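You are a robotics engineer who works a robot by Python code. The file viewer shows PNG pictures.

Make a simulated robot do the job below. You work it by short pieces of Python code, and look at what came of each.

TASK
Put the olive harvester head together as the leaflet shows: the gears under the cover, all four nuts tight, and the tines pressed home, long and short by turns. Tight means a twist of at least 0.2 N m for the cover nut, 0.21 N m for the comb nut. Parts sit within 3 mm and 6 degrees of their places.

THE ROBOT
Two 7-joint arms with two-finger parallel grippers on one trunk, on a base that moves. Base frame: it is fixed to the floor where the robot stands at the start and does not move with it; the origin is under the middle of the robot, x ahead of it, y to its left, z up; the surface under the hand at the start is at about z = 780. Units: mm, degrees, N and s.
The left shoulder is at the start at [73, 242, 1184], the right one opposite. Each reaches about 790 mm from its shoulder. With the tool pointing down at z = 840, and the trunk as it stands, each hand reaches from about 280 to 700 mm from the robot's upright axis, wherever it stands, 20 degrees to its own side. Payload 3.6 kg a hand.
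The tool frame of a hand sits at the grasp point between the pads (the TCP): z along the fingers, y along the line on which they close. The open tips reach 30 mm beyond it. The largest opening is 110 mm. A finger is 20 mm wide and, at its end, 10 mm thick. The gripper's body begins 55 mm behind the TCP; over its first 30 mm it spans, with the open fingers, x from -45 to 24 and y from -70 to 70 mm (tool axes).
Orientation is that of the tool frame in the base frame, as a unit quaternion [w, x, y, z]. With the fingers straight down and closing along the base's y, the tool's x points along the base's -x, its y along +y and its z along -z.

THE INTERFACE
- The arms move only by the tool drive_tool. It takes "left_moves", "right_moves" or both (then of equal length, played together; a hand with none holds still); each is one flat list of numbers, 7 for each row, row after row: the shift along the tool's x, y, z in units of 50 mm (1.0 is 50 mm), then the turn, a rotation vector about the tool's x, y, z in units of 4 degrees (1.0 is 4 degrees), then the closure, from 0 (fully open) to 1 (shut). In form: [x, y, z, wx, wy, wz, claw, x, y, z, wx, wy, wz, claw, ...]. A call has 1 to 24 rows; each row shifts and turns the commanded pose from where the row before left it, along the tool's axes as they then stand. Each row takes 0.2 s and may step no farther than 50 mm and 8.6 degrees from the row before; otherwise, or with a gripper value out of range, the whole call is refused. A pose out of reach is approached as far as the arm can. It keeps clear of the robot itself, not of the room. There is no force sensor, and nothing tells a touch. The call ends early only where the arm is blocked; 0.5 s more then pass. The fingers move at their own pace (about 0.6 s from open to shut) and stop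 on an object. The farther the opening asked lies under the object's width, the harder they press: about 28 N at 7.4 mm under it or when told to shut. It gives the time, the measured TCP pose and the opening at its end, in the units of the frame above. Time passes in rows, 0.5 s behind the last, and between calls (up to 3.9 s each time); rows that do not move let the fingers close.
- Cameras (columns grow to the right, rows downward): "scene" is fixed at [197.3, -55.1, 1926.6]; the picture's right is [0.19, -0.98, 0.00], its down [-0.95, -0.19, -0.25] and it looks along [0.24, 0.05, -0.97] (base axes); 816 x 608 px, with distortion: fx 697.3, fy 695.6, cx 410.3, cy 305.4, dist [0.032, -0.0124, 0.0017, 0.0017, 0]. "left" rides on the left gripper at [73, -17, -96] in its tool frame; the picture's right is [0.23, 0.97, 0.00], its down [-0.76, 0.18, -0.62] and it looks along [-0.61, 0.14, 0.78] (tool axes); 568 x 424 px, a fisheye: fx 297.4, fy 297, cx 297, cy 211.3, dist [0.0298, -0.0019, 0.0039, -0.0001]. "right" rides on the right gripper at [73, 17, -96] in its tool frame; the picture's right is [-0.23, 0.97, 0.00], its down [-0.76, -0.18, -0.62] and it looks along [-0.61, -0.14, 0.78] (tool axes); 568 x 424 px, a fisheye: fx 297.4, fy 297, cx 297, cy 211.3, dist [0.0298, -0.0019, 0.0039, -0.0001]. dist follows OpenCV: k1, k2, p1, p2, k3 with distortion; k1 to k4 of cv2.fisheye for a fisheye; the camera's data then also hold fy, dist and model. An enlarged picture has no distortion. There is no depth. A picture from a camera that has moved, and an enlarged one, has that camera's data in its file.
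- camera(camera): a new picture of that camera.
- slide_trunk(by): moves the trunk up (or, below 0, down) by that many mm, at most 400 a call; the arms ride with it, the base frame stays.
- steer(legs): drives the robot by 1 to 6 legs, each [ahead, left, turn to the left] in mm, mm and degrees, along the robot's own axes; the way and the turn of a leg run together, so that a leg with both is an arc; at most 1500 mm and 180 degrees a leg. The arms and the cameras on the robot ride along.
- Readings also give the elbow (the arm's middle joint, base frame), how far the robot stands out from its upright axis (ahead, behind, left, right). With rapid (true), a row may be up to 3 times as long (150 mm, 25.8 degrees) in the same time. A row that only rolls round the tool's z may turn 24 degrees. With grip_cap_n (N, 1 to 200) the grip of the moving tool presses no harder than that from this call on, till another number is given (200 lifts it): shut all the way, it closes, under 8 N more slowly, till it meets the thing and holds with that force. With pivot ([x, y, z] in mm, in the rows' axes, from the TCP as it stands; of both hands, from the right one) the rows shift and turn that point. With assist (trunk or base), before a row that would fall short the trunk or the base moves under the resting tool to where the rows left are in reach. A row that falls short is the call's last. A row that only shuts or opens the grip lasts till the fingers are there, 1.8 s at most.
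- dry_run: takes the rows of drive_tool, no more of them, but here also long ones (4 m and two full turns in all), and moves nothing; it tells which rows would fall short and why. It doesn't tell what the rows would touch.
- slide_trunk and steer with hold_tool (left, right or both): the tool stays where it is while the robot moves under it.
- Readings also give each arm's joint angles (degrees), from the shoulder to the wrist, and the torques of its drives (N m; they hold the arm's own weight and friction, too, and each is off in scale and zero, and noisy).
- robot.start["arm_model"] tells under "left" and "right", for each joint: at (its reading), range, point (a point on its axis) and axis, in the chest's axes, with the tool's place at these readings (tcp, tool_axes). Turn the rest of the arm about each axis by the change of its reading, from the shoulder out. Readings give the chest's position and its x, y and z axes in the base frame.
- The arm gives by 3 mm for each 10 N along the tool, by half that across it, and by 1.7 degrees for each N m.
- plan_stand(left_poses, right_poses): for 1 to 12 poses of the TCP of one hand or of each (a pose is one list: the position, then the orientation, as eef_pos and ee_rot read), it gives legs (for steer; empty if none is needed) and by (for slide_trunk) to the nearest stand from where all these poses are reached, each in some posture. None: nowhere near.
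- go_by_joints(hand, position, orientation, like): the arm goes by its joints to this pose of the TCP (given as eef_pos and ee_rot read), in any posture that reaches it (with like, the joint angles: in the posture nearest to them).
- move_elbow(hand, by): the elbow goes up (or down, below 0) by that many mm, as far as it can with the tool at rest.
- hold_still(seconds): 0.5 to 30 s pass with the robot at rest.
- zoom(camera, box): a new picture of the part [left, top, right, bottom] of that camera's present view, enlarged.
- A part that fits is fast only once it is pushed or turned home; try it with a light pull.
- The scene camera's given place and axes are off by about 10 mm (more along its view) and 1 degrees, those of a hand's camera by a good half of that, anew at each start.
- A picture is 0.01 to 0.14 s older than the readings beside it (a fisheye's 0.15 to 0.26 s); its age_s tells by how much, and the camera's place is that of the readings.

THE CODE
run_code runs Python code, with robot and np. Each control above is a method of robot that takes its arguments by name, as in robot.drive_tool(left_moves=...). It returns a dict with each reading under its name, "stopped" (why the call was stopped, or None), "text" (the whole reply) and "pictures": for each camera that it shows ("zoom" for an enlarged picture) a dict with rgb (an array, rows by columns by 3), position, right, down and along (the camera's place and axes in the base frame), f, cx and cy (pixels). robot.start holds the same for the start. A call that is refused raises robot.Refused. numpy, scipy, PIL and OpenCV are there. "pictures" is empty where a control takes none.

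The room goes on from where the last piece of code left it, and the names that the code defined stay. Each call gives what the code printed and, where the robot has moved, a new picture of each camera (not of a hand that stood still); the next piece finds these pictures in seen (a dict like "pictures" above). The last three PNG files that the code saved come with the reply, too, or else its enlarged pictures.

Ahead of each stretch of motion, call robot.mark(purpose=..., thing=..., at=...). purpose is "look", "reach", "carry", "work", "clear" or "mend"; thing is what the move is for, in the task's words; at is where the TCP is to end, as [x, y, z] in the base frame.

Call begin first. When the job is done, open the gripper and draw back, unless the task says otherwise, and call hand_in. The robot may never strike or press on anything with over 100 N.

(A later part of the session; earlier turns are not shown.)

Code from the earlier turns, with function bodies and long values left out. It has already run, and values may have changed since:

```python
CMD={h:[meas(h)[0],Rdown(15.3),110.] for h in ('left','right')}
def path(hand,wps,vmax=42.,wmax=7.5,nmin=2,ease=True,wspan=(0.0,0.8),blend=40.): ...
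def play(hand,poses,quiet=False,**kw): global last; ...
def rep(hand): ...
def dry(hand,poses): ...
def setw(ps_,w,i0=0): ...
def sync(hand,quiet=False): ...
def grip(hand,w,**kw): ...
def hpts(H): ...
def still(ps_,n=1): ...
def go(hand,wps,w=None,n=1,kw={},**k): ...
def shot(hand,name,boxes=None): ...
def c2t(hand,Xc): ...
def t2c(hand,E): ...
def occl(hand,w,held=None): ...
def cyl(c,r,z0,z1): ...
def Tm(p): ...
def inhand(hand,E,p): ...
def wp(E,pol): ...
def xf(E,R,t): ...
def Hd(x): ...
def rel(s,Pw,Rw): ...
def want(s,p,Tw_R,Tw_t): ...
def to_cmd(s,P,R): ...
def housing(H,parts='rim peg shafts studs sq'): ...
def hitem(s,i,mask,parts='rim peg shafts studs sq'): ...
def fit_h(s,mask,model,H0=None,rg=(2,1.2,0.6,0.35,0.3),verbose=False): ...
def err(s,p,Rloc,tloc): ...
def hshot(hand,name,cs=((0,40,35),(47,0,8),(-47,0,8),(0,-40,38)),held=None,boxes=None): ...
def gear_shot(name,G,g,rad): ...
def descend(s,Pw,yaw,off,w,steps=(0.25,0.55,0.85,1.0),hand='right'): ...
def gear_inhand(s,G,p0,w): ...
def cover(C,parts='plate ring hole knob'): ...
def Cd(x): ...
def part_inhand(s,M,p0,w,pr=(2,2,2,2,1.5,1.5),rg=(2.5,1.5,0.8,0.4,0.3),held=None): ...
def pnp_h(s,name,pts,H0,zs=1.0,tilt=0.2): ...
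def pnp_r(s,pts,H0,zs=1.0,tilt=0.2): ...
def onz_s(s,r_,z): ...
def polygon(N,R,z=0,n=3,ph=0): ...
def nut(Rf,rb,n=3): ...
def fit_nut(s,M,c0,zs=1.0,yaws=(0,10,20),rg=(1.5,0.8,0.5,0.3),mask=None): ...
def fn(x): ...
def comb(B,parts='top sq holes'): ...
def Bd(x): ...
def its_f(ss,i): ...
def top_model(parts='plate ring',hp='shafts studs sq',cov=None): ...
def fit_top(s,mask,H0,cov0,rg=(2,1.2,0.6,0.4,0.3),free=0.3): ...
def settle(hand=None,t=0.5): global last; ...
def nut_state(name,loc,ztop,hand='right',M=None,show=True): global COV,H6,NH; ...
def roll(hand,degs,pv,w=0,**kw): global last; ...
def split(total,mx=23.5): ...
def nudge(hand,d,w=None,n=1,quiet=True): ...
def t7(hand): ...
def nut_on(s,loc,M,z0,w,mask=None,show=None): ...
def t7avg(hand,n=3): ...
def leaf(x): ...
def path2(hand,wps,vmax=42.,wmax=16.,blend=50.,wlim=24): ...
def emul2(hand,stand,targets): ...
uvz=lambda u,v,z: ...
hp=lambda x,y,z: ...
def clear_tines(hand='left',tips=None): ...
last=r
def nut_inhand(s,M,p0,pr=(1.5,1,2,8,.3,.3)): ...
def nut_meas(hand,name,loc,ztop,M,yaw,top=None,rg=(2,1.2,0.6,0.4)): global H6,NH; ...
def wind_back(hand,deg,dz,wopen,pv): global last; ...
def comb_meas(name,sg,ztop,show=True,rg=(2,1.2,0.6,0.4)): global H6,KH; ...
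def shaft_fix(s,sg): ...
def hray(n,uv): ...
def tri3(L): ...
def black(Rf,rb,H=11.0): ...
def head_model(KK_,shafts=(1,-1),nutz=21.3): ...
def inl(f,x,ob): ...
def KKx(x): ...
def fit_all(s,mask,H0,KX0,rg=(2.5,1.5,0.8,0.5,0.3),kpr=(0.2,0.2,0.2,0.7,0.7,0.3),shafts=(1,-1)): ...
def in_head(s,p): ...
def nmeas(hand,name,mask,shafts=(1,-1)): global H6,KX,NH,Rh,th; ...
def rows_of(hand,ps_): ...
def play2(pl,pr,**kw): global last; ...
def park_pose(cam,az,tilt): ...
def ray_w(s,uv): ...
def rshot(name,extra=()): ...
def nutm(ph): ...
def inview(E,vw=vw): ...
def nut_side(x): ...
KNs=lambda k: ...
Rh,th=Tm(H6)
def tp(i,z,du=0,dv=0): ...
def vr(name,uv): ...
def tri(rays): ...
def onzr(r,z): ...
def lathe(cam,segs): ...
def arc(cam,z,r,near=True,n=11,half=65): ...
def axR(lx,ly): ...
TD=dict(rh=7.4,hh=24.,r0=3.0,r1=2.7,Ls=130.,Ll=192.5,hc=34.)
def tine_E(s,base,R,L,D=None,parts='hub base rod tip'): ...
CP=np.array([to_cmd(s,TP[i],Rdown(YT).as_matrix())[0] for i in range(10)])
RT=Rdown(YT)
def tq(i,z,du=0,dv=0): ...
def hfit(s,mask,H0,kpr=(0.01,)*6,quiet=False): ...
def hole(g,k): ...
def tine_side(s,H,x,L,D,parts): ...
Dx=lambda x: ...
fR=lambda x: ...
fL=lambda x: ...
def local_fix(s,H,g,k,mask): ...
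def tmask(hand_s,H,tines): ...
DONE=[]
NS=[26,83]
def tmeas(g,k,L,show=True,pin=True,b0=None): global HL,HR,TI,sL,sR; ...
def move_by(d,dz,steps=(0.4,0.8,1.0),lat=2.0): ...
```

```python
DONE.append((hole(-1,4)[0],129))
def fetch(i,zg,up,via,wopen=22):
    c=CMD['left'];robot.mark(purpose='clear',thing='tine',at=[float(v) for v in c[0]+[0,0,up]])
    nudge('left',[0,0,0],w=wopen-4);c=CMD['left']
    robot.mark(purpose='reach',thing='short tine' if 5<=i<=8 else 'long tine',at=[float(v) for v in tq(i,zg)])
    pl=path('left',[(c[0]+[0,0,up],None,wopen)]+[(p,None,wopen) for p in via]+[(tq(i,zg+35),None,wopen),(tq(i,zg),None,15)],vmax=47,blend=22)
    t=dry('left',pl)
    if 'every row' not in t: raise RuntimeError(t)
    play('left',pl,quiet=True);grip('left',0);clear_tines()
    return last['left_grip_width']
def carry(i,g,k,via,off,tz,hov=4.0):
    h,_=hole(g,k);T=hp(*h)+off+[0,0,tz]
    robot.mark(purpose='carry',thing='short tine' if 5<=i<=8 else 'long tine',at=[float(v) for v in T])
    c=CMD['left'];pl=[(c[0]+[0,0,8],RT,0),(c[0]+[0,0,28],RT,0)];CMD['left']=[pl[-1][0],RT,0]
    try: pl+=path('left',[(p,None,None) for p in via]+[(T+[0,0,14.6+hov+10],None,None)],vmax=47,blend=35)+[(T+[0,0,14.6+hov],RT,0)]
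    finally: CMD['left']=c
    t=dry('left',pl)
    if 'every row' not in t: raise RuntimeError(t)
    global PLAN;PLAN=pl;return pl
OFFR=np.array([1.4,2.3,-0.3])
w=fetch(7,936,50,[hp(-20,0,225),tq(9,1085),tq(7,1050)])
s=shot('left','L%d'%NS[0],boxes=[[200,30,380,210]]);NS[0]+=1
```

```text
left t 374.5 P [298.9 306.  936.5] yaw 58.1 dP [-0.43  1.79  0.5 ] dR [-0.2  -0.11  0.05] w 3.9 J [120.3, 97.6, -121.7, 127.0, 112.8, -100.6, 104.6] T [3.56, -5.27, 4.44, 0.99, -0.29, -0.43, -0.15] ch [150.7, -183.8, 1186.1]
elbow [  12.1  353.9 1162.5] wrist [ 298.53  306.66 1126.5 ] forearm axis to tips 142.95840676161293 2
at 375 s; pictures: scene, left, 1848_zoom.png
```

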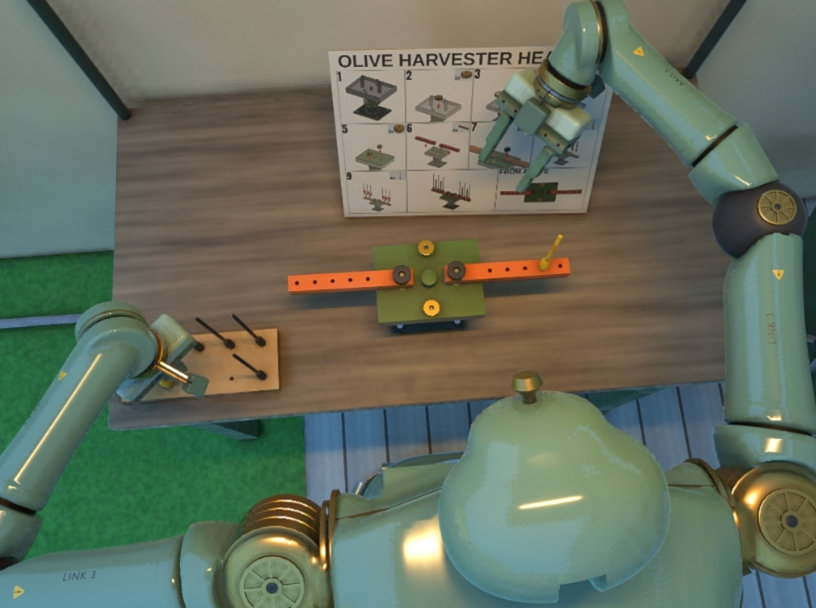

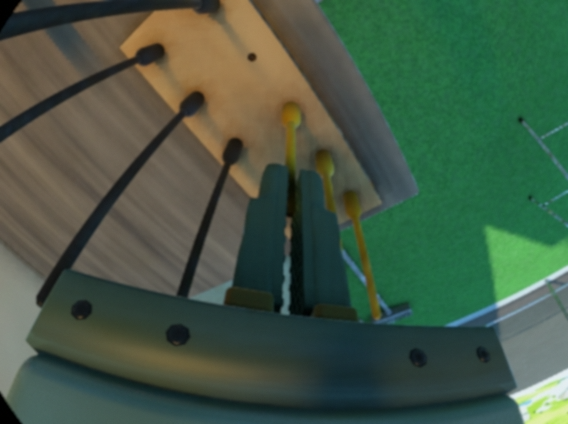

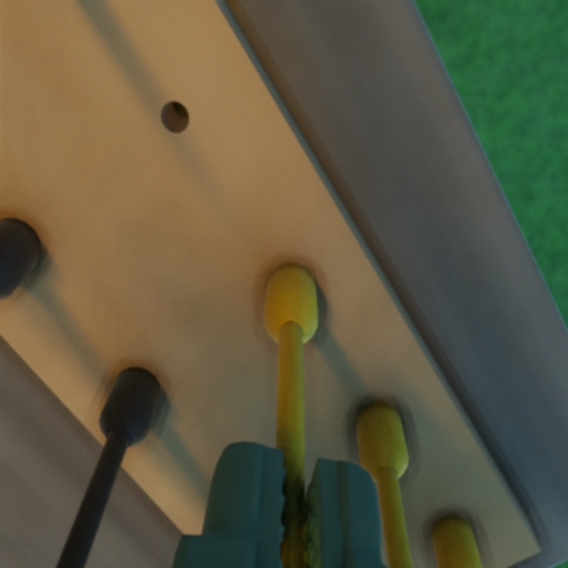

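```python
TI=np.array([0.2,0,135.0])
pl=carry(7,-1,2,[tq(7,1020),tq(9,1085,-38),hp(-70,100,205),hp(-30,-55,205)],OFFR,135.0)
print(len(pl),min(np.linalg.norm(p[0][:2]-CP[9][:2]) for p in pl))
play('left',pl);settle()
e,x=tmeas(-1,2,129)
```

```text
18 34.322903512209805
left t 378.7 P [ 527.5 -142.5 1092.4] yaw 58.1 dP [-1.39  0.74  0.33] dR [0.1  0.06 0.05] w 3.9 J [120.9, 1.6, -98.3, 87.0, 144.5, -101.5, 156.9] T [10.35, 3.36, 4.68, -1.91, -0.1, 0.1, -0.07] ch [148.9, -183.5, 1187.9]
L32 H [498.89 -32.72 905.17  14.69   0.1   -0.01] local [-0.04 -0.01  0.04] 69/77
R88 H [498.45 -33.5  904.62  14.75  -0.15  -0.03] local [0.02 0.01 0.03] 85/90
cmd [ 528.89 -143.24 1092.07] pin end - hole [-1.27  0.98  3.77] hub gap 18.39 lean [0.09 0.04] sd [0.06 0.05 0.08] in tool [  0.74   0.16 135.58] 88/101 61/71
at 379 s; pictures: scene, left, v2.png, v3.png
```

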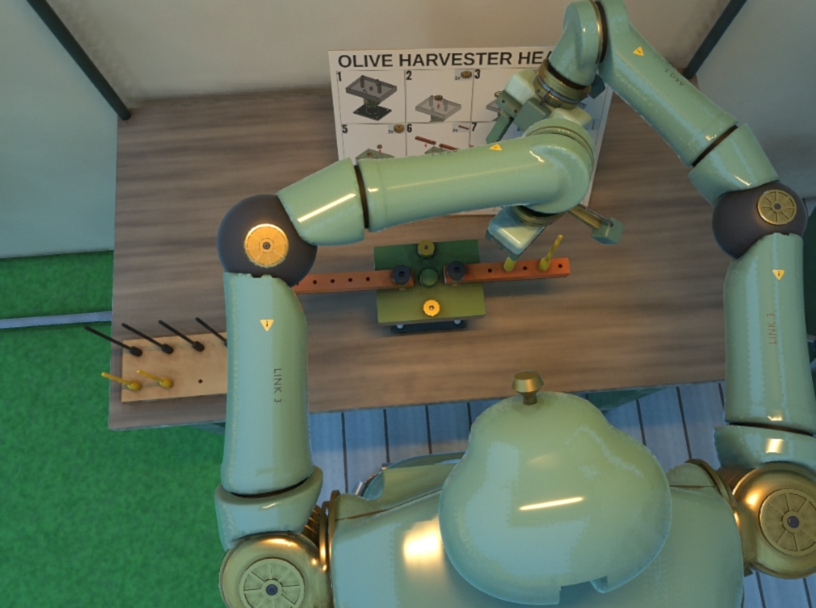

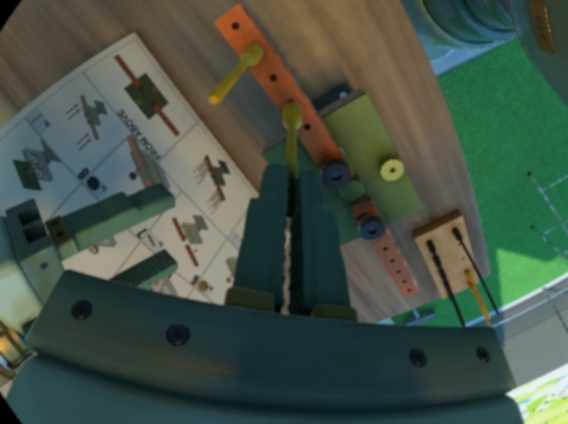

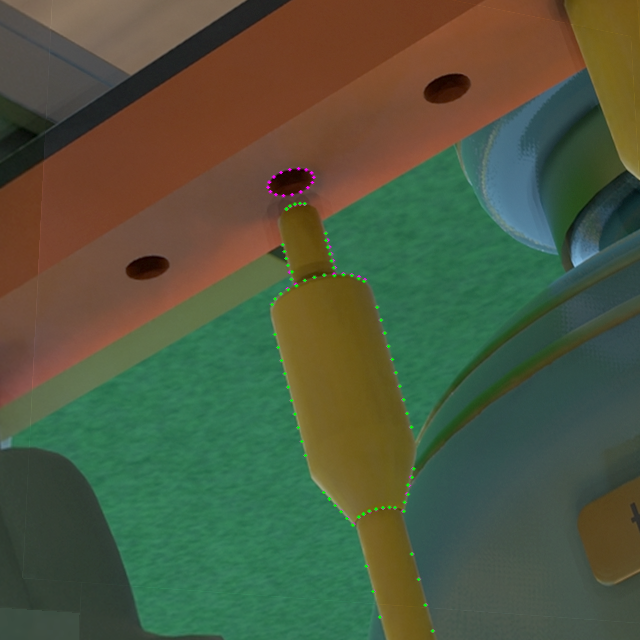

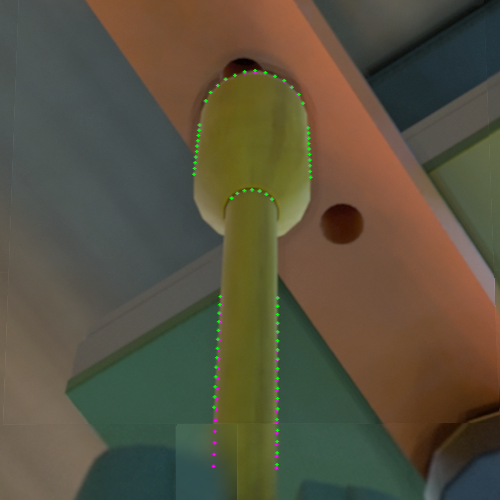

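```python
def insert(g,k,L,e,press=7.3,pull=1.8):
    move_by(-e,-(e[2]+4.8),steps=(0.15,0.42,0.75,1.0),lat=5);settle()
    e,x=tmeas(g,k,L,show=False)
    if e[2]>-3.0 or np.hypot(*e[:2])>0.7: print('NOT IN');e,x=tmeas(g,k,L);return False,e,x
    gap=e[2]+TD['lp'];zn=CMD['left'][0][2]-gap+0.4
    robot.mark(purpose='work',thing='short tine' if L<150 else 'long tine',at=[float(v) for v in np.r_[CMD['left'][0][:2],zn]])
    z0=TI[2]
    move_by(np.zeros(3),-(gap-0.4+press),steps=(0.22,0.5,0.74,0.9,1.0));rep('left')
    e,x=tmeas(g,k,L,show=False,pin=False);slip=max(0,z0-TI[2]-0.4)
    if e[2]+TD['lp']>0.6: print('NOT HOME');return False,e,x
    move_by(np.zeros(3),press+pull-slip,steps=(0.5,0.85,1.0));settle('left')
    e,x=tmeas(g,k,L,pin=False);ok=e[2]+TD['lp']<0.5
    print('FAST' if ok else 'LOOSE','cmd offset',np.r_[CMD['left'][0][:2],zn-TI[2]]-hp(*hole(g,k)[0]))
    if ok: DONE.append((hole(g,k)[0],L))
    return ok,e,x
ok,e,x=insert(-1,2,129,e)
```

```text
L33 H [498.17 -30.81 905.18  14.68   0.1    0.04] local [-0.03 -0.03  0.03] 65/73
R89 H [498.54 -33.52 904.69  14.77  -0.13  -0.06] local [ 0.03 -0.    0.03] 73/84
cmd [ 530.37 -143.87 1083.5 ] pin end - hole [-0.   -0.05 -4.5 ] hub gap 10.12 lean [0.35 0.13] sd [0.06 0.05 0.09] in tool [  0.84   0.19 135.45] 81/96 63/71
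left t 382.2 P [ 527.9 -143.6 1073.5] yaw 58.0 dP [-2.47  0.27  7.02] dR [ 0.21 -0.14 -0.  ] w 3.9 J [118.9, 1.2, -99.4, 87.5, 141.3, -99.4, 156.7] T [5.46, 0.44, 0.61, 1.09, 0.09, 0.61, -0.04] ch [149.1, -182.2, 1188.9]
L34 H [499.01 -32.08 904.85  14.73   0.17  -0.03] local [-0.04 -0.02  0.04] 64/73
R90 H [497.87 -33.4  904.81  14.86  -0.    -0.09] local [ 0.05 -0.06  0.05] 52/76
cmd [ 530.37 -143.87 1066.48] pin end - hole [  0.01  -0.06 -14.74] hub gap -0.11 lean [0.04 0.05] sd [0.07 0.06 0.12] in tool [  0.85   0.49 135.45] 69/75 54/70
left t 383.5 P [ 527.6 -144.  1073.4] yaw 58.2 dP [-2.77 -0.13 -2.18] dR [0.09 0.31 0.15] w 3.9 J [119.0, 1.4, -99.3, 87.3, 142.0, -99.6, 156.3] T [11.75, 5.33, 5.16, -3.12, -0.25, -0.21, -0.09] ch [150.5, -183.8, 1188.8]
L35 H [497.69 -32.08 904.69  14.76   0.02   0.06] local [-0.05 -0.01  0.03] 62/72
R91 H [499.24 -32.72 906.73  14.79  -0.01   0.  ] local [0.03 0.03 0.04] 63/75
cmd [ 530.37 -143.87 1075.58] pin end - hole [ -0.03  -0.06 -14.62] hub gap -0.00 lean [0.38 0.05] sd [0.07 0.06 0.12] in tool [  0.82   0.24 135.45] 68/75 57/71
FAST cmd offset [ 2.87  1.67 -0.44]
at 384 s; pictures: scene, left, v2.png, v3.png
```

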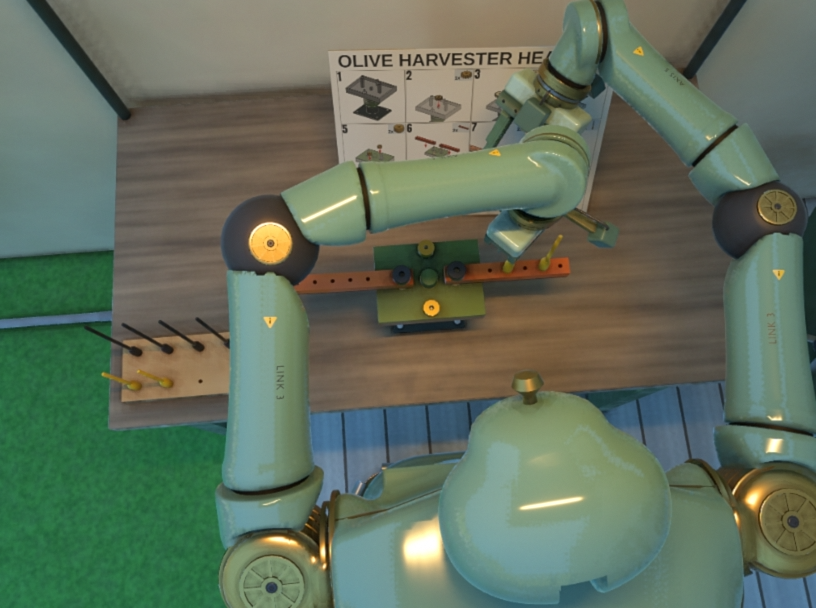

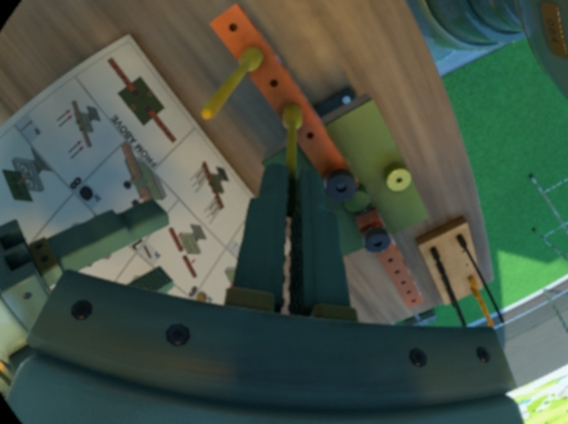

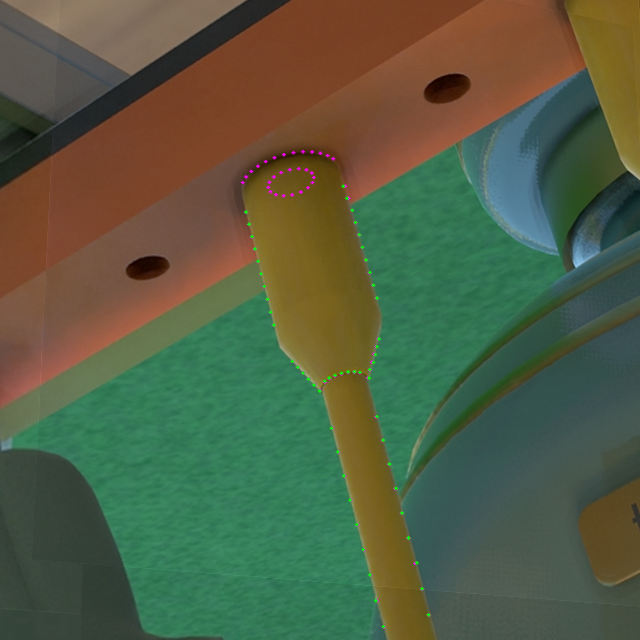

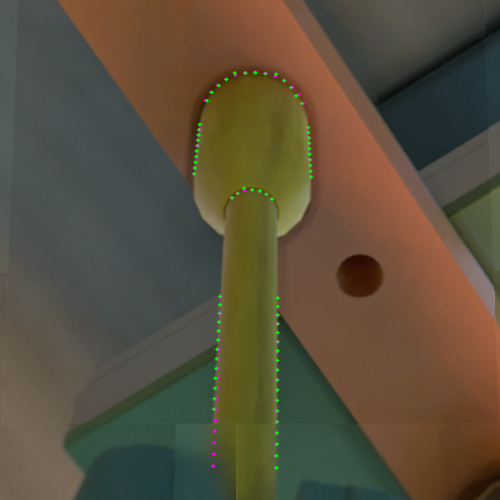

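```python
w=fetch(6,936,50,[hp(-20,30,225),tq(9,1085),tq(6,1050)])
assert 3<w<5.2
TI=np.array([0.5,0,135.3]);OFFL=np.array([1.8,0.8,-0.4])
pl=carry(6,1,2,[tq(6,1015),tq(9,1095,-42),hp(-45,135,206)],OFFL,135.4)
print(len(pl),min(np.linalg.norm(p[0][:2]-CP[9][:2]) for p in pl))
play('left',pl);settle()
e,x=tmeas(1,2,129)
```

```text
left t 388.7 P [284.8 352.5 934.8] yaw 58.1 dP [-1.61  0.14 -1.2 ] dR [-0.2  -0.11  0.05] w 4.6 J [122.1, 101.6, -121.6, 119.9, 113.9, -102.4, 94.7] T [2.88, -7.77, 4.54, 0.75, -0.16, -0.07, -0.01] ch [150.6, -183.2, 1185.7]
elbow [  -4.5  345.5 1154.6] wrist [ 284.43  353.16 1124.8 ] forearm axis to tips 141.83900696235423 1
15 33.23143772449847
left t 392.1 P [ 472.1   81.3 1089.8] yaw 58.1 dP [-1.09  0.85 -2.36] dR [-0.06  0.1   0.05] w 4.4 J [116.0, 42.7, -94.0, 113.2, 142.1, -112.7, 150.1] T [9.65, -1.27, 5.11, -1.38, -0.08, 0.16, -0.09] ch [148.2, -183.2, 1191.3]
L36 H [499.41 -31.59 904.96  14.68   0.09  -0.05] local [-0.   -0.05  0.02] 91/97
R92 H [499.27 -32.62 906.68  14.8   -0.02   0.05] local [ 0.05  0.05 -0.01] 64/99
cmd [ 473.19   80.45 1092.16] pin end - hole [2.35 1.04 2.8 ] hub gap 17.43 lean [0.06 0.11] sd [0.06 0.08 0.11] in tool [ -0.9    0.05 134.12] 49/101 67/69
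at 393 s; pictures: scene, left, v2.png, v3.png
```

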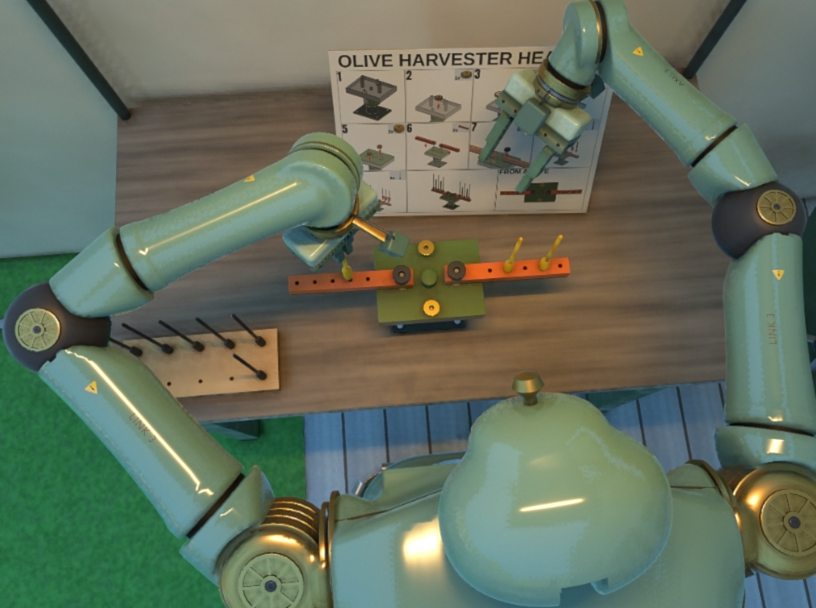

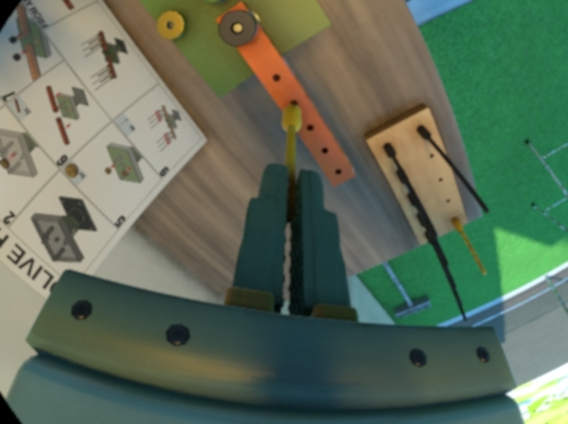

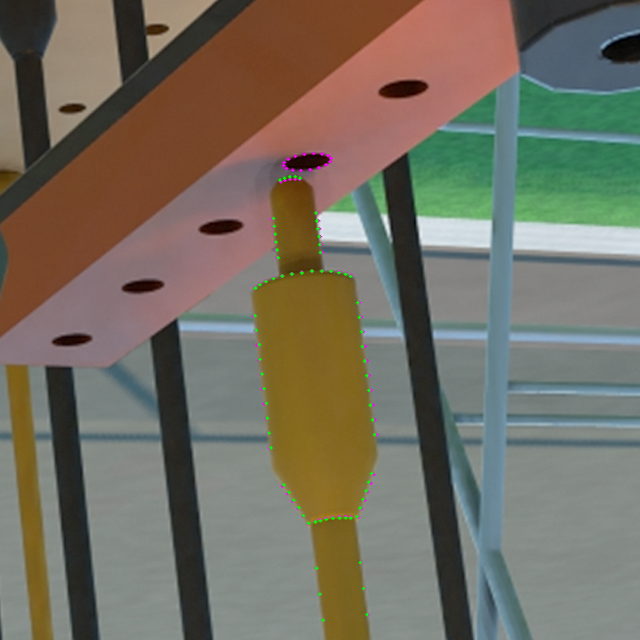

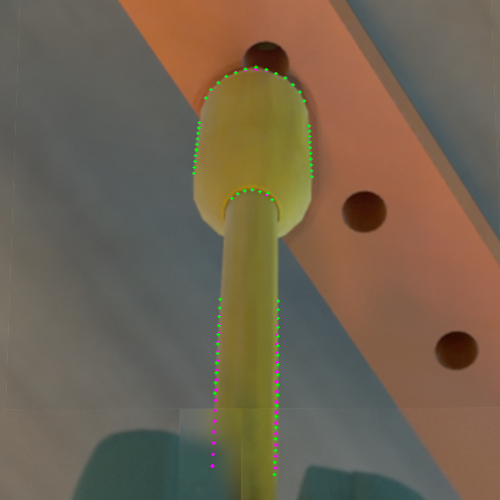

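```python
def insert(g,k,L,e,press=7.3,pull=1.8):
    dz=e[2]+4.8;c=CMD['left'];D=Rh@np.r_[-e[:2],0];first=max(0,e[2]-2.0)
    zs=[0.5*first,first,first+0.35*(dz-first),first+0.7*(dz-first),dz] if np.hypot(*e[:2])>1.8 else [0.15*dz,0.42*dz,0.75*dz,dz]
    play('left',[(c[0]+D*(0.9 if i==0 else 1)+[0,0,-z],c[1],0) for i,z in enumerate(zs)],quiet=True);settle()
    e,x=tmeas(g,k,L,show=False)
    if e[2]>-3.0 or np.hypot(*e[:2])>0.7: print('NOT IN');e,x=tmeas(g,k,L);return False,e,x
    gap=e[2]+TD['lp'];zn=CMD['left'][0][2]-gap+0.4
    robot.mark(purpose='work',thing='short tine' if L<150 else 'long tine',at=[float(v) for v in np.r_[CMD['left'][0][:2],zn]])
    z0=TI[2]
    move_by(np.zeros(3),-(gap-0.4+press),steps=(0.22,0.5,0.74,0.9,1.0));rep('left')
    e,x=tmeas(g,k,L,show=False,pin=False);slip=max(0,z0-TI[2]-0.4)
    if e[2]+TD['lp']>0.6: print('NOT HOME');return False,e,x
    move_by(np.zeros(3),press+pull-slip,steps=(0.5,0.85,1.0));settle('left')
    e,x=tmeas(g,k,L,pin=False);ok=e[2]+TD['lp']<0.5
    print('FAST' if ok else 'LOOSE','cmd offset',np.r_[CMD['left'][0][:2],zn-TI[2]]-hp(*hole(g,k)[0])+RT.apply(np.r_[TI[:2],0]))
    if ok: DONE.append((hole(g,k)[0],L))
    return ok,e,x
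ok,e,x=insert(1,2,129,e)
```

```text
L37 H [499.22 -31.71 904.13  14.65   0.07  -0.09] local [-0.   -0.04  0.02] 88/94
R93 H [499.21 -32.66 906.74  14.83  -0.04   0.06] local [ 0.06  0.04 -0.01] 64/99
cmd [ 471.18   78.85 1084.56] pin end - hole [-0.06 -0.04 -2.92] hub gap 11.70 lean [-0.27  0.  ] sd [0.06 0.08 0.11] in tool [ -1.05  -0.03 134.07] 56/98 67/70
NOT IN
L38 H [499.22 -31.71 904.15  14.65   0.07  -0.08] local [-0.   -0.03  0.01] 88/94
R94 H [499.21 -32.65 906.73  14.83  -0.04   0.06] local [ 0.06  0.05 -0.01] 63/98
cmd [ 471.18   78.85 1084.56] pin end - hole [-0.06 -0.04 -2.92] hub gap 11.71 lean [-0.28  0.02] sd [0.06 0.08 0.11] in tool [ -1.05  -0.04 134.04] 57/98 69/70
at 394 s; pictures: scene, left, v2.png, v3.png
```

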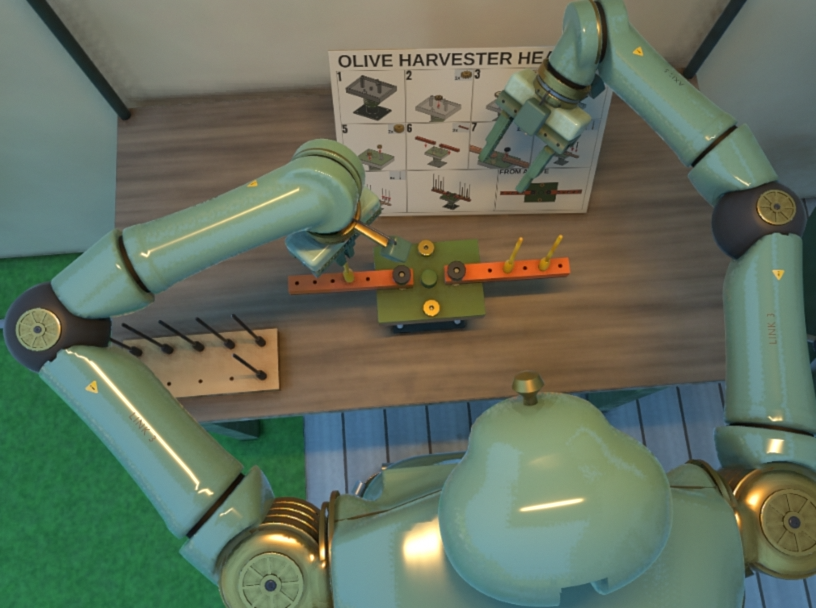

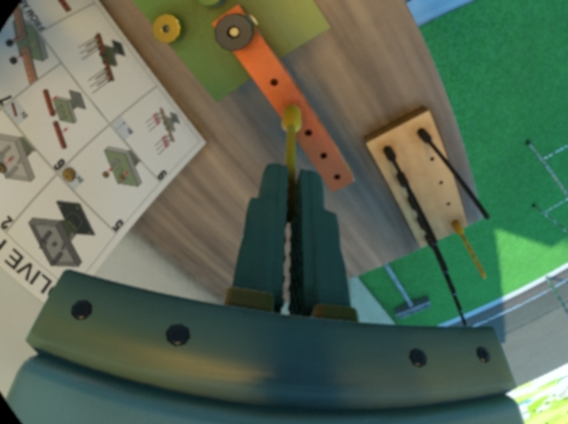

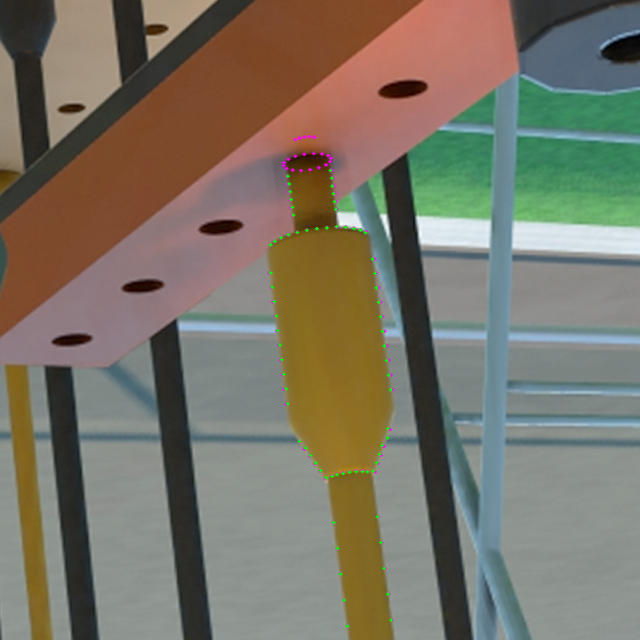

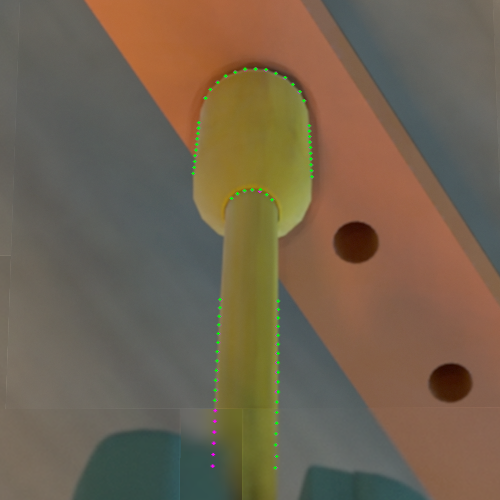

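```python
def press_home(g,k,L,e,press=7.3,pull=1.8):
    gap=e[2]+TD['lp'];zn=CMD['left'][0][2]-gap+0.4
    robot.mark(purpose='work',thing='short tine' if L<150 else 'long tine',at=[float(v) for v in np.r_[CMD['left'][0][:2],zn]])
    z0=TI[2]
    move_by(np.zeros(3),-(gap-0.4+press),steps=(0.22,0.5,0.74,0.9,1.0));rep('left')
    e,x=tmeas(g,k,L,show=False,pin=False);slip=max(0,z0-TI[2]-0.4)
    if e[2]+TD['lp']>0.6: print('NOT HOME');return False,e,x
    move_by(np.zeros(3),press+pull-slip,steps=(0.5,0.85,1.0));settle('left')
    e,x=tmeas(g,k,L,pin=False);ok=e[2]+TD['lp']<0.5
    print('FAST' if ok else 'LOOSE','cmd offset',np.r_[CMD['left'][0][:2],zn-TI[2]]-hp(*hole(g,k)[0])+RT.apply(np.r_[TI[:2],0]))
    if ok: DONE.append((hole(g,k)[0],L))
    return ok,e,x
def insert(g,k,L,e,**kw):
    dz=e[2]+4.8;c=CMD['left'];D=Rh@np.r_[-e[:2],0];first=max(0,e[2]-2.0)
    zs=[0.5*first,first,first+0.35*(dz-first),first+0.7*(dz-first),dz] if np.hypot(*e[:2])>1.8 else [0.15*dz,0.42*dz,0.75*dz,dz]
    play('left',[(c[0]+D*(0.9 if i==0 else 1)+[0,0,-z],c[1],0) for i,z in enumerate(zs)],quiet=True);settle()
    e,x=tmeas(g,k,L,show=False)
    if e[2]>-2.2 or np.hypot(*e[:2])>0.5: print('NOT IN');e,x=tmeas(g,k,L);return False,e,x
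    return press_home(g,k,L,e,**kw)
ok,e,x=press_home(1,2,129,e,pull=2.2)
```

```text
left t 395.6 P [ 468.8   78.5 1070.8] yaw 58.2 dP [-2.38 -0.35  4.85] dR [ 0.22 -0.4   0.15] w 4.4 J [113.8, 42.9, -94.6, 114.8, 138.4, -110.6, 150.3] T [5.48, -2.84, 1.53, 0.68, 0.18, 0.62, -0.06] ch [148.3, -183.8, 1190.7]
L39 H [497.39 -32.48 904.34  14.71   0.08   0.02] local [ 0.02 -0.01 -0.03] 78/92
R95 H [499.42 -32.77 907.    14.89  -0.1   -0.06] local [ 0.05  0.06 -0.02] 45/89
cmd [ 471.18   78.85 1065.95] pin end - hole [  0.04   0.06 -14.65] hub gap -0.02 lean [-0.38 -0.24] sd [0.08 0.1  0.19] in tool [ -1.15   0.17 134.21] 36/75 62/70
left t 397.1 P [ 469.9   78.5 1071.5] yaw 58.1 dP [-1.28 -0.35 -3.95] dR [0.09 0.31 0.05] w 4.4 J [114.1, 42.6, -94.8, 114.3, 139.2, -110.8, 150.1] T [11.44, -0.58, 6.36, -1.72, -0.13, 0.24, -0.09] ch [149.9, -182.4, 1189.9]
L40 H [497.56 -32.77 904.12  14.77   0.11   0.  ] local [ 0.01 -0.03  0.01] 79/92
R96 H [498.75 -35.05 904.77  14.81  -0.12   0.08] local [ 0.05  0.03 -0.  ] 62/89
cmd [ 471.18   78.85 1075.45] pin end - hole [ -0.01   0.07 -14.58] hub gap 0.05 lean [ 0.22 -0.32] sd [0.08 0.09 0.18] in tool [ -1.14   0.35 134.14] 40/75 60/70
FAST cmd offset [0.1  0.35 0.55]
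at 397 s; pictures: scene, left, v2.png, v3.png
```

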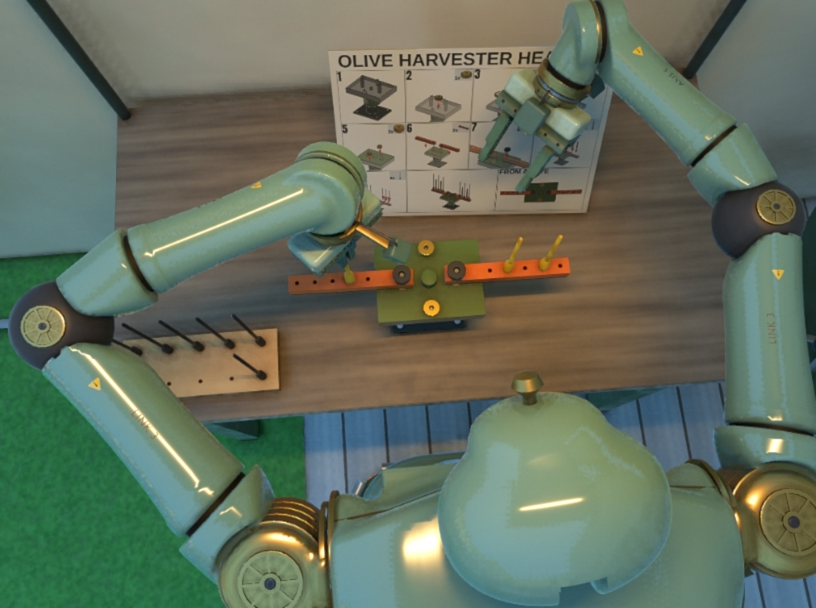

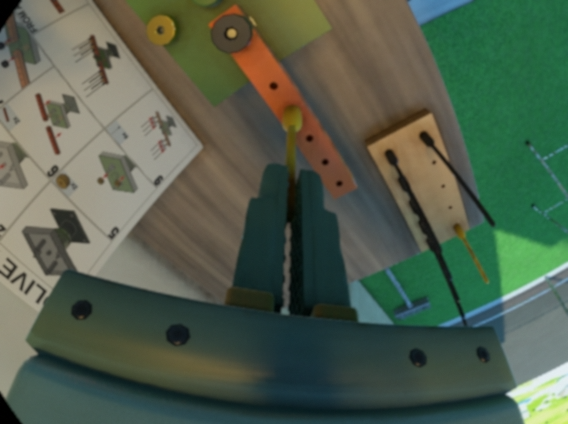

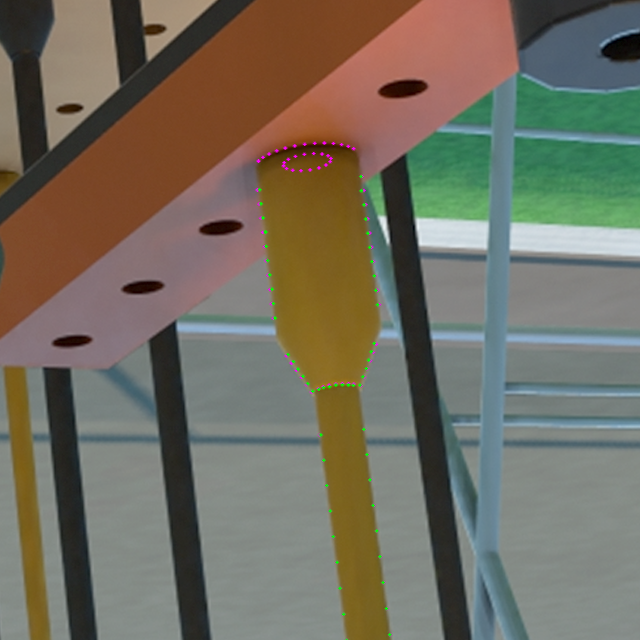

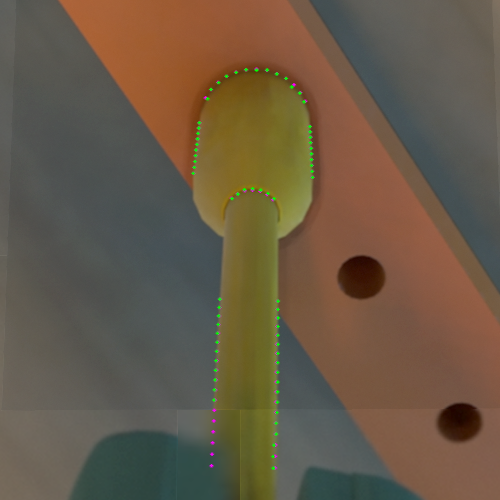

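```python
w=fetch(5,936,50,[tq(8,1085),tq(5,1050)])
assert 3<w<5.2
TI=np.array([0,0,135.]);OFFL=np.array([0.5,0.3,0.2])
pl=carry(5,1,4,[tq(5,1010),tq(9,1095,-42,-8),hp(-60,185,206)],OFFL,135.)
Pp=np.array([p[0] for p in pl]);Pd=np.vstack([np.linspace(a,b,10) for a,b in zip(Pp[:-1],Pp[1:])]);dm=np.linalg.norm(Pd[:,:2]-CP[9][:2],axis=1).min();print(len(pl),dm);assert dm>24
play('left',pl);settle()
e,x=tmeas(1,4,129)
```

```text
left t 401.5 P [271.8 401.9 936. ] yaw 58.3 dP [-1.6   0.28  0.  ] dR [-0.3  -0.17  0.31] w 4.2 J [118.5, 103.3, -115.3, 111.3, 116.5, -103.8, 84.7] T [2.99, -5.64, 4.97, 0.15, -0.33, -0.49, -0.08] ch [153.4, -181.6, 1181.0]
elbow [ -13.8  346.7 1149.3] wrist [ 271.24  402.9  1126.  ] forearm axis to tips 143.37021101337734 0
15 32.061367928528
left t 404.9 P [ 458.6  130.7 1092.2] yaw 58.2 dP [-1.2   0.17 -0.2 ] dR [-0.21  0.14  0.15] w 4.2 J [110.6, 51.0, -86.4, 114.4, 144.9, -122.3, 149.7] T [9.66, -1.3, 4.21, -0.6, 0.06, 0.11, -0.04] ch [150.1, -183.3, 1189.1]
L41 H [498.88 -32.48 905.41  14.79  -0.02  -0.05] local [-0.    0.01 -0.02] 68/68
R97 H [499.11 -35.12 904.8   14.9   -0.18   0.03] local [ 0.12  0.09 -0.08] 50/80
cmd [ 459.8   130.53 1092.4 ] pin end - hole [ 0.59 -0.07  3.74] hub gap 18.36 lean [ 0.03 -0.05] sd [0.06 0.09 0.12] in tool [ -0.27   0.16 135.4 ] 65/95 68/71
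at 405 s; pictures: scene, left, v2.png, v3.png
```

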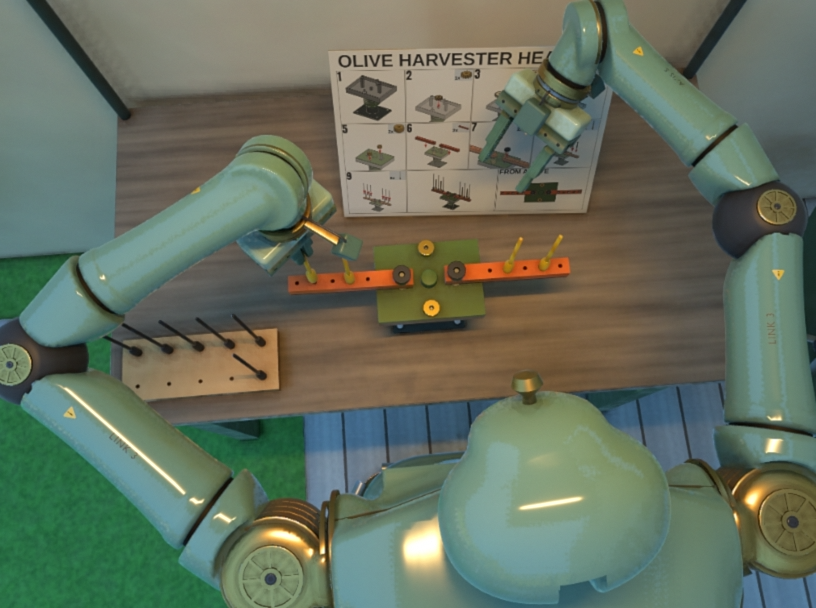

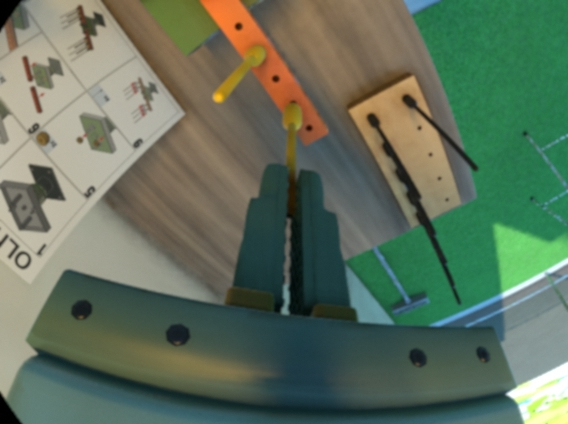

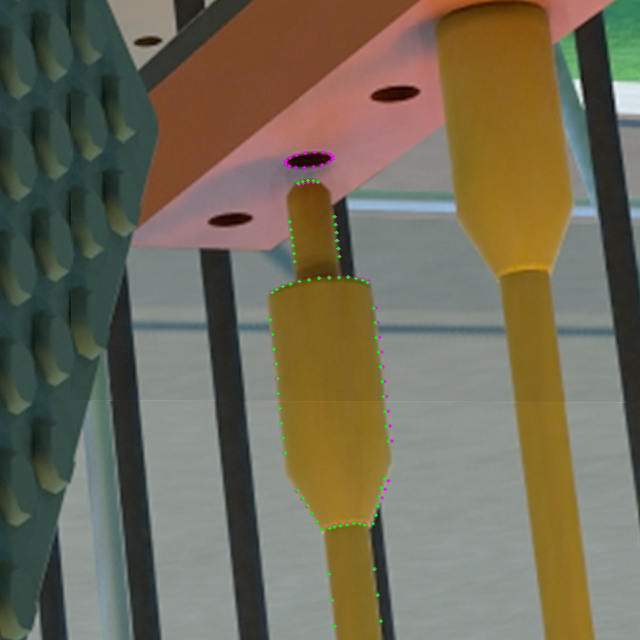

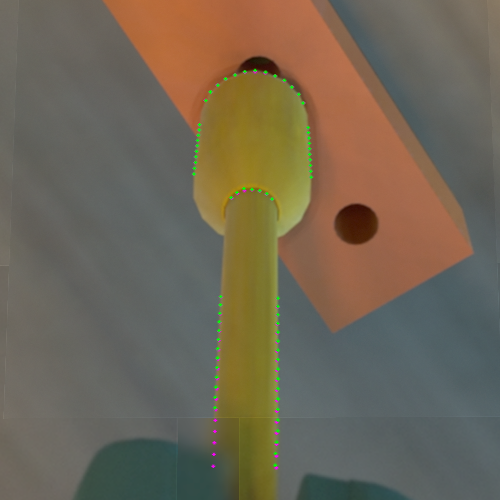

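```python
ok,e,x=insert(1,4,129,e)
```

```text
L42 H [498.58 -32.22 905.59  14.76  -0.03  -0.05] local [-0.    0.01 -0.03] 64/65
R98 H [499.07 -35.21 904.81  14.91  -0.2    0.04] local [ 0.12  0.08 -0.11] 49/76
cmd [ 459.21  130.45 1083.86] pin end - hole [-0.03 -0.01 -3.55] hub gap 11.08 lean [-0.15 -0.06] sd [0.06 0.09 0.13] in tool [ -0.28   0.04 135.37] 59/94 68/71
left t 408.2 P [ 457.9  129.8 1073.4] yaw 58.2 dP [-1.31 -0.65  7.52] dR [ 0.06 -0.1   0.15] w 4.2 J [107.7, 51.5, -86.5, 115.6, 140.8, -120.0, 148.7] T [3.79, -2.32, 0.89, 0.24, -0.2, 0.31, -0.08] ch [148.7, -183.6, 1187.6]
L43 H [497.31 -32.39 903.74  14.74  -0.07  -0.02] local [ 0.    0.02 -0.04] 65/65
R99 H [499.83 -33.76 905.37  15.03  -0.23  -0.03] local [ 0.23  0.14 -0.22] 29/60
cmd [ 459.21  130.45 1065.88] pin end - hole [  0.01   0.07 -14.59] hub gap 0.04 lean [-0.1  -0.34] sd [0.08 0.1  0.2 ] in tool [ -0.35   0.34 135.45] 46/75 63/71
left t 409.5 P [ 459.   130.  1073.7] yaw 58.2 dP [-0.21 -0.45 -1.28] dR [0.14 0.21 0.15] w 4.2 J [108.3, 51.4, -86.8, 115.8, 141.3, -120.2, 149.1] T [9.89, -2.13, 5.37, -0.94, 0.23, 0.42, -0.1] ch [149.9, -183.3, 1187.4]
L44 H [497.98 -31.36 904.78  14.77  -0.01   0.02] local [-0.   -0.    0.01] 64/64
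R100 H [498.65 -33.46 904.32  14.8   -0.23   0.04] local [ 0.08  0.06 -0.07] 41/58
cmd [ 459.21  130.45 1074.98] pin end - hole [ -0.01   0.08 -14.56] hub gap 0.06 lean [-0.08 -0.46] sd [0.08 0.1  0.21] in tool [ -0.29   0.29 135.3 ] 41/75 63/70
FAST cmd offset [-0.18  0.62 -0.72]
at 410 s; pictures: scene, left, v2.png, v3.png
```

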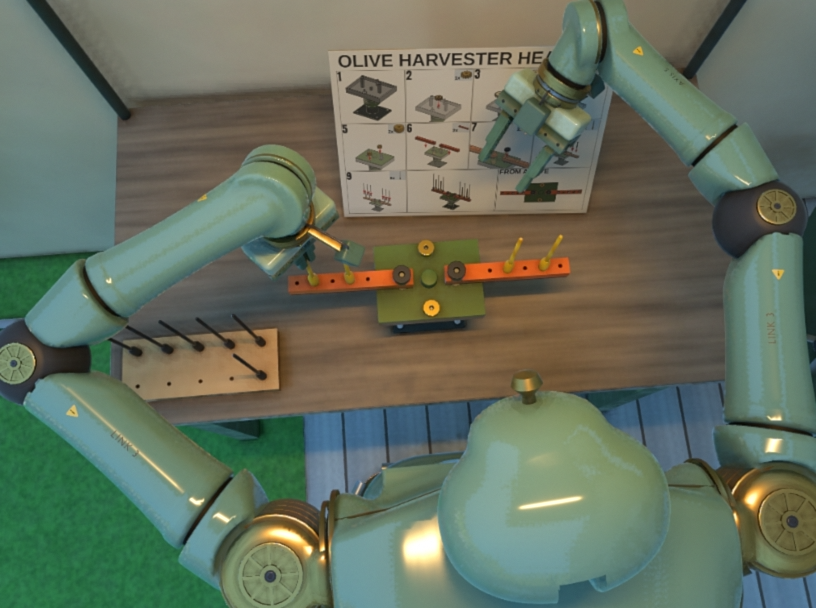

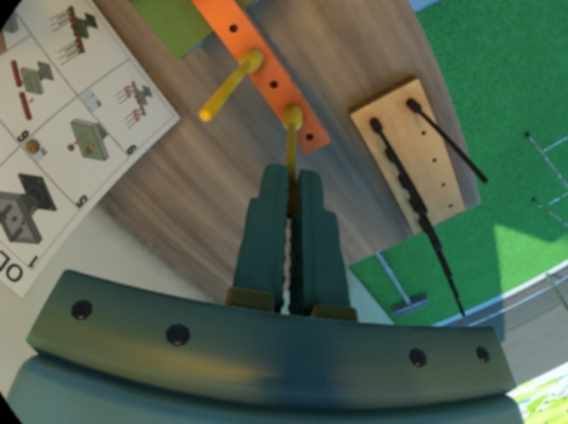

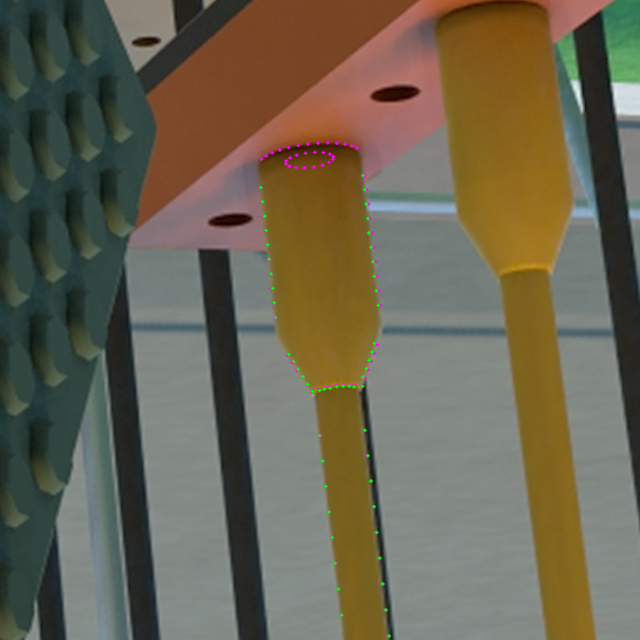

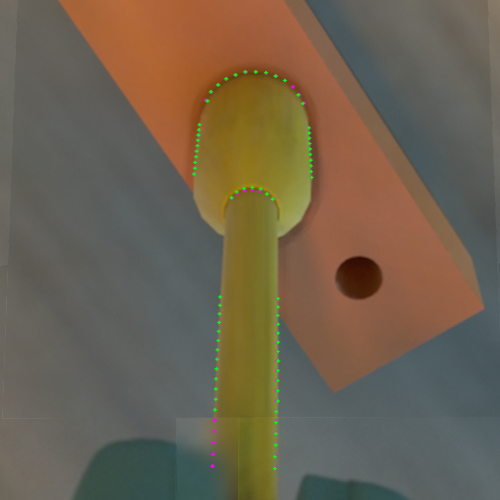

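```python
def clearance(pl,others):
    Pp=np.array([p[0] for p in pl]);Pd=np.vstack([np.linspace(a,b,10) for a,b in zip(Pp[:-1],Pp[1:])])
    Ps=np.array([Pd[max(0,i-12):i+1].mean(0) for i in range(len(Pd))])
    return min(np.linalg.norm(Q[:,:2]-o[:2],axis=1).min() for o in others for Q in (Pd,Ps))
def carry_long(i,g,k,via,off,tz=173.,hov=4.0):
    h,_=hole(g,k);T=hp(*h)+off+[0,0,tz]
    robot.mark(purpose='carry',thing='long tine',at=[float(v) for v in T])
    c=CMD['left'];pl=[(c[0]+[0,0,8],RT,0),(c[0]+[0,0,28],RT,0)];CMD['left']=[pl[-1][0],RT,0]
    top=T+[0,0,14.6+hov];X=Rh[:,0]
    try: pl+=path('left',[(p,None,None) for p in via]+[(top-42*X+[0,0,16],None,None)],vmax=47,blend=30,ease=False)
    finally: CMD['left']=c
    pl+=[(top-27*X+[0,0,14],RT,0),(top-11*X+[0,0,11],RT,0),(top-2*X+[0,0,6],RT,0),(top,RT,0)]
    t=dry('left',pl)
    if 'every row' not in t: raise RuntimeError(t)
    oth=[hp(*b) for b,L in DONE]+[CP[j] for j in LEFT];print('rows',len(pl),'clearance',clearance(pl,oth));assert clearance(pl,oth)>21
    return pl
LEFT=[4,3,2,1,0]
w=fetch(9,974,50,[tq(9,1090,25,-35)])
assert 3<w<5.5
TI=np.array([0,0,173.]);OFFR=np.array([1.8,1.8,-0.3])
pl=carry_long(9,-1,5,[tq(9,1050),hp(-80,170,238),hp(-52,60,242),hp(-52,-165,242)],OFFR)
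play('left',pl);settle();clear_tines()
e,x=tmeas(-1,5,190)
```

```text
left t 412.8 P [322.8 208.  973.4] yaw 58.2 dP [-2.34  0.79 -0.6 ] dR [-0.2  -0.11  0.15] w 4.5 J [93.9, 84.5, -90.5, 138.9, 119.2, -105.1, 130.6] T [4.33, 2.47, 3.56, 0.87, -0.05, -0.08, -0.06] ch [149.7, -183.2, 1187.4]
elbow [  81.   367.1 1180.5] wrist [ 322.43  208.66 1163.4 ] forearm axis to tips 168.41331719794277 9
rows 19 clearance 24.70555037398252
left t 417.0 P [ 546.5 -219.  1130.8] yaw 58.2 dP [-1.3   0.51  0.52] dR [-0.06  0.1   0.15] w 4.4 J [125.5, -14.1, -97.2, 65.2, 154.1, -108.0, 154.9] T [9.82, 6.64, 3.78, -2.94, -0.12, 0.18, -0.09] ch [151.8, -182.8, 1182.5]
elbow [ 386.7   25.2 1310.2] wrist [ 546.73 -218.82 1320.8 ] forearm axis to tips 369.8229392375393 9
L45 H [498.32 -32.52 905.32  14.83   0.03  -0.03] local [ 0.02  0.07 -0.04] 32/38
R101 H [498.88 -33.7  904.62  14.91  -0.31  -0.  ] local [ 0.09  0.03 -0.06] 52/59
cmd [ 547.8  -219.51 1130.28] pin end - hole [0.88 0.71 4.92] hub gap 19.54 lean [ 0.22 -0.02] sd [0.08 0.06 0.12] in tool [ -0.35   0.21 171.63] 38/88 57/73
at 418 s; pictures: scene, left, v2.png, v3.png
```

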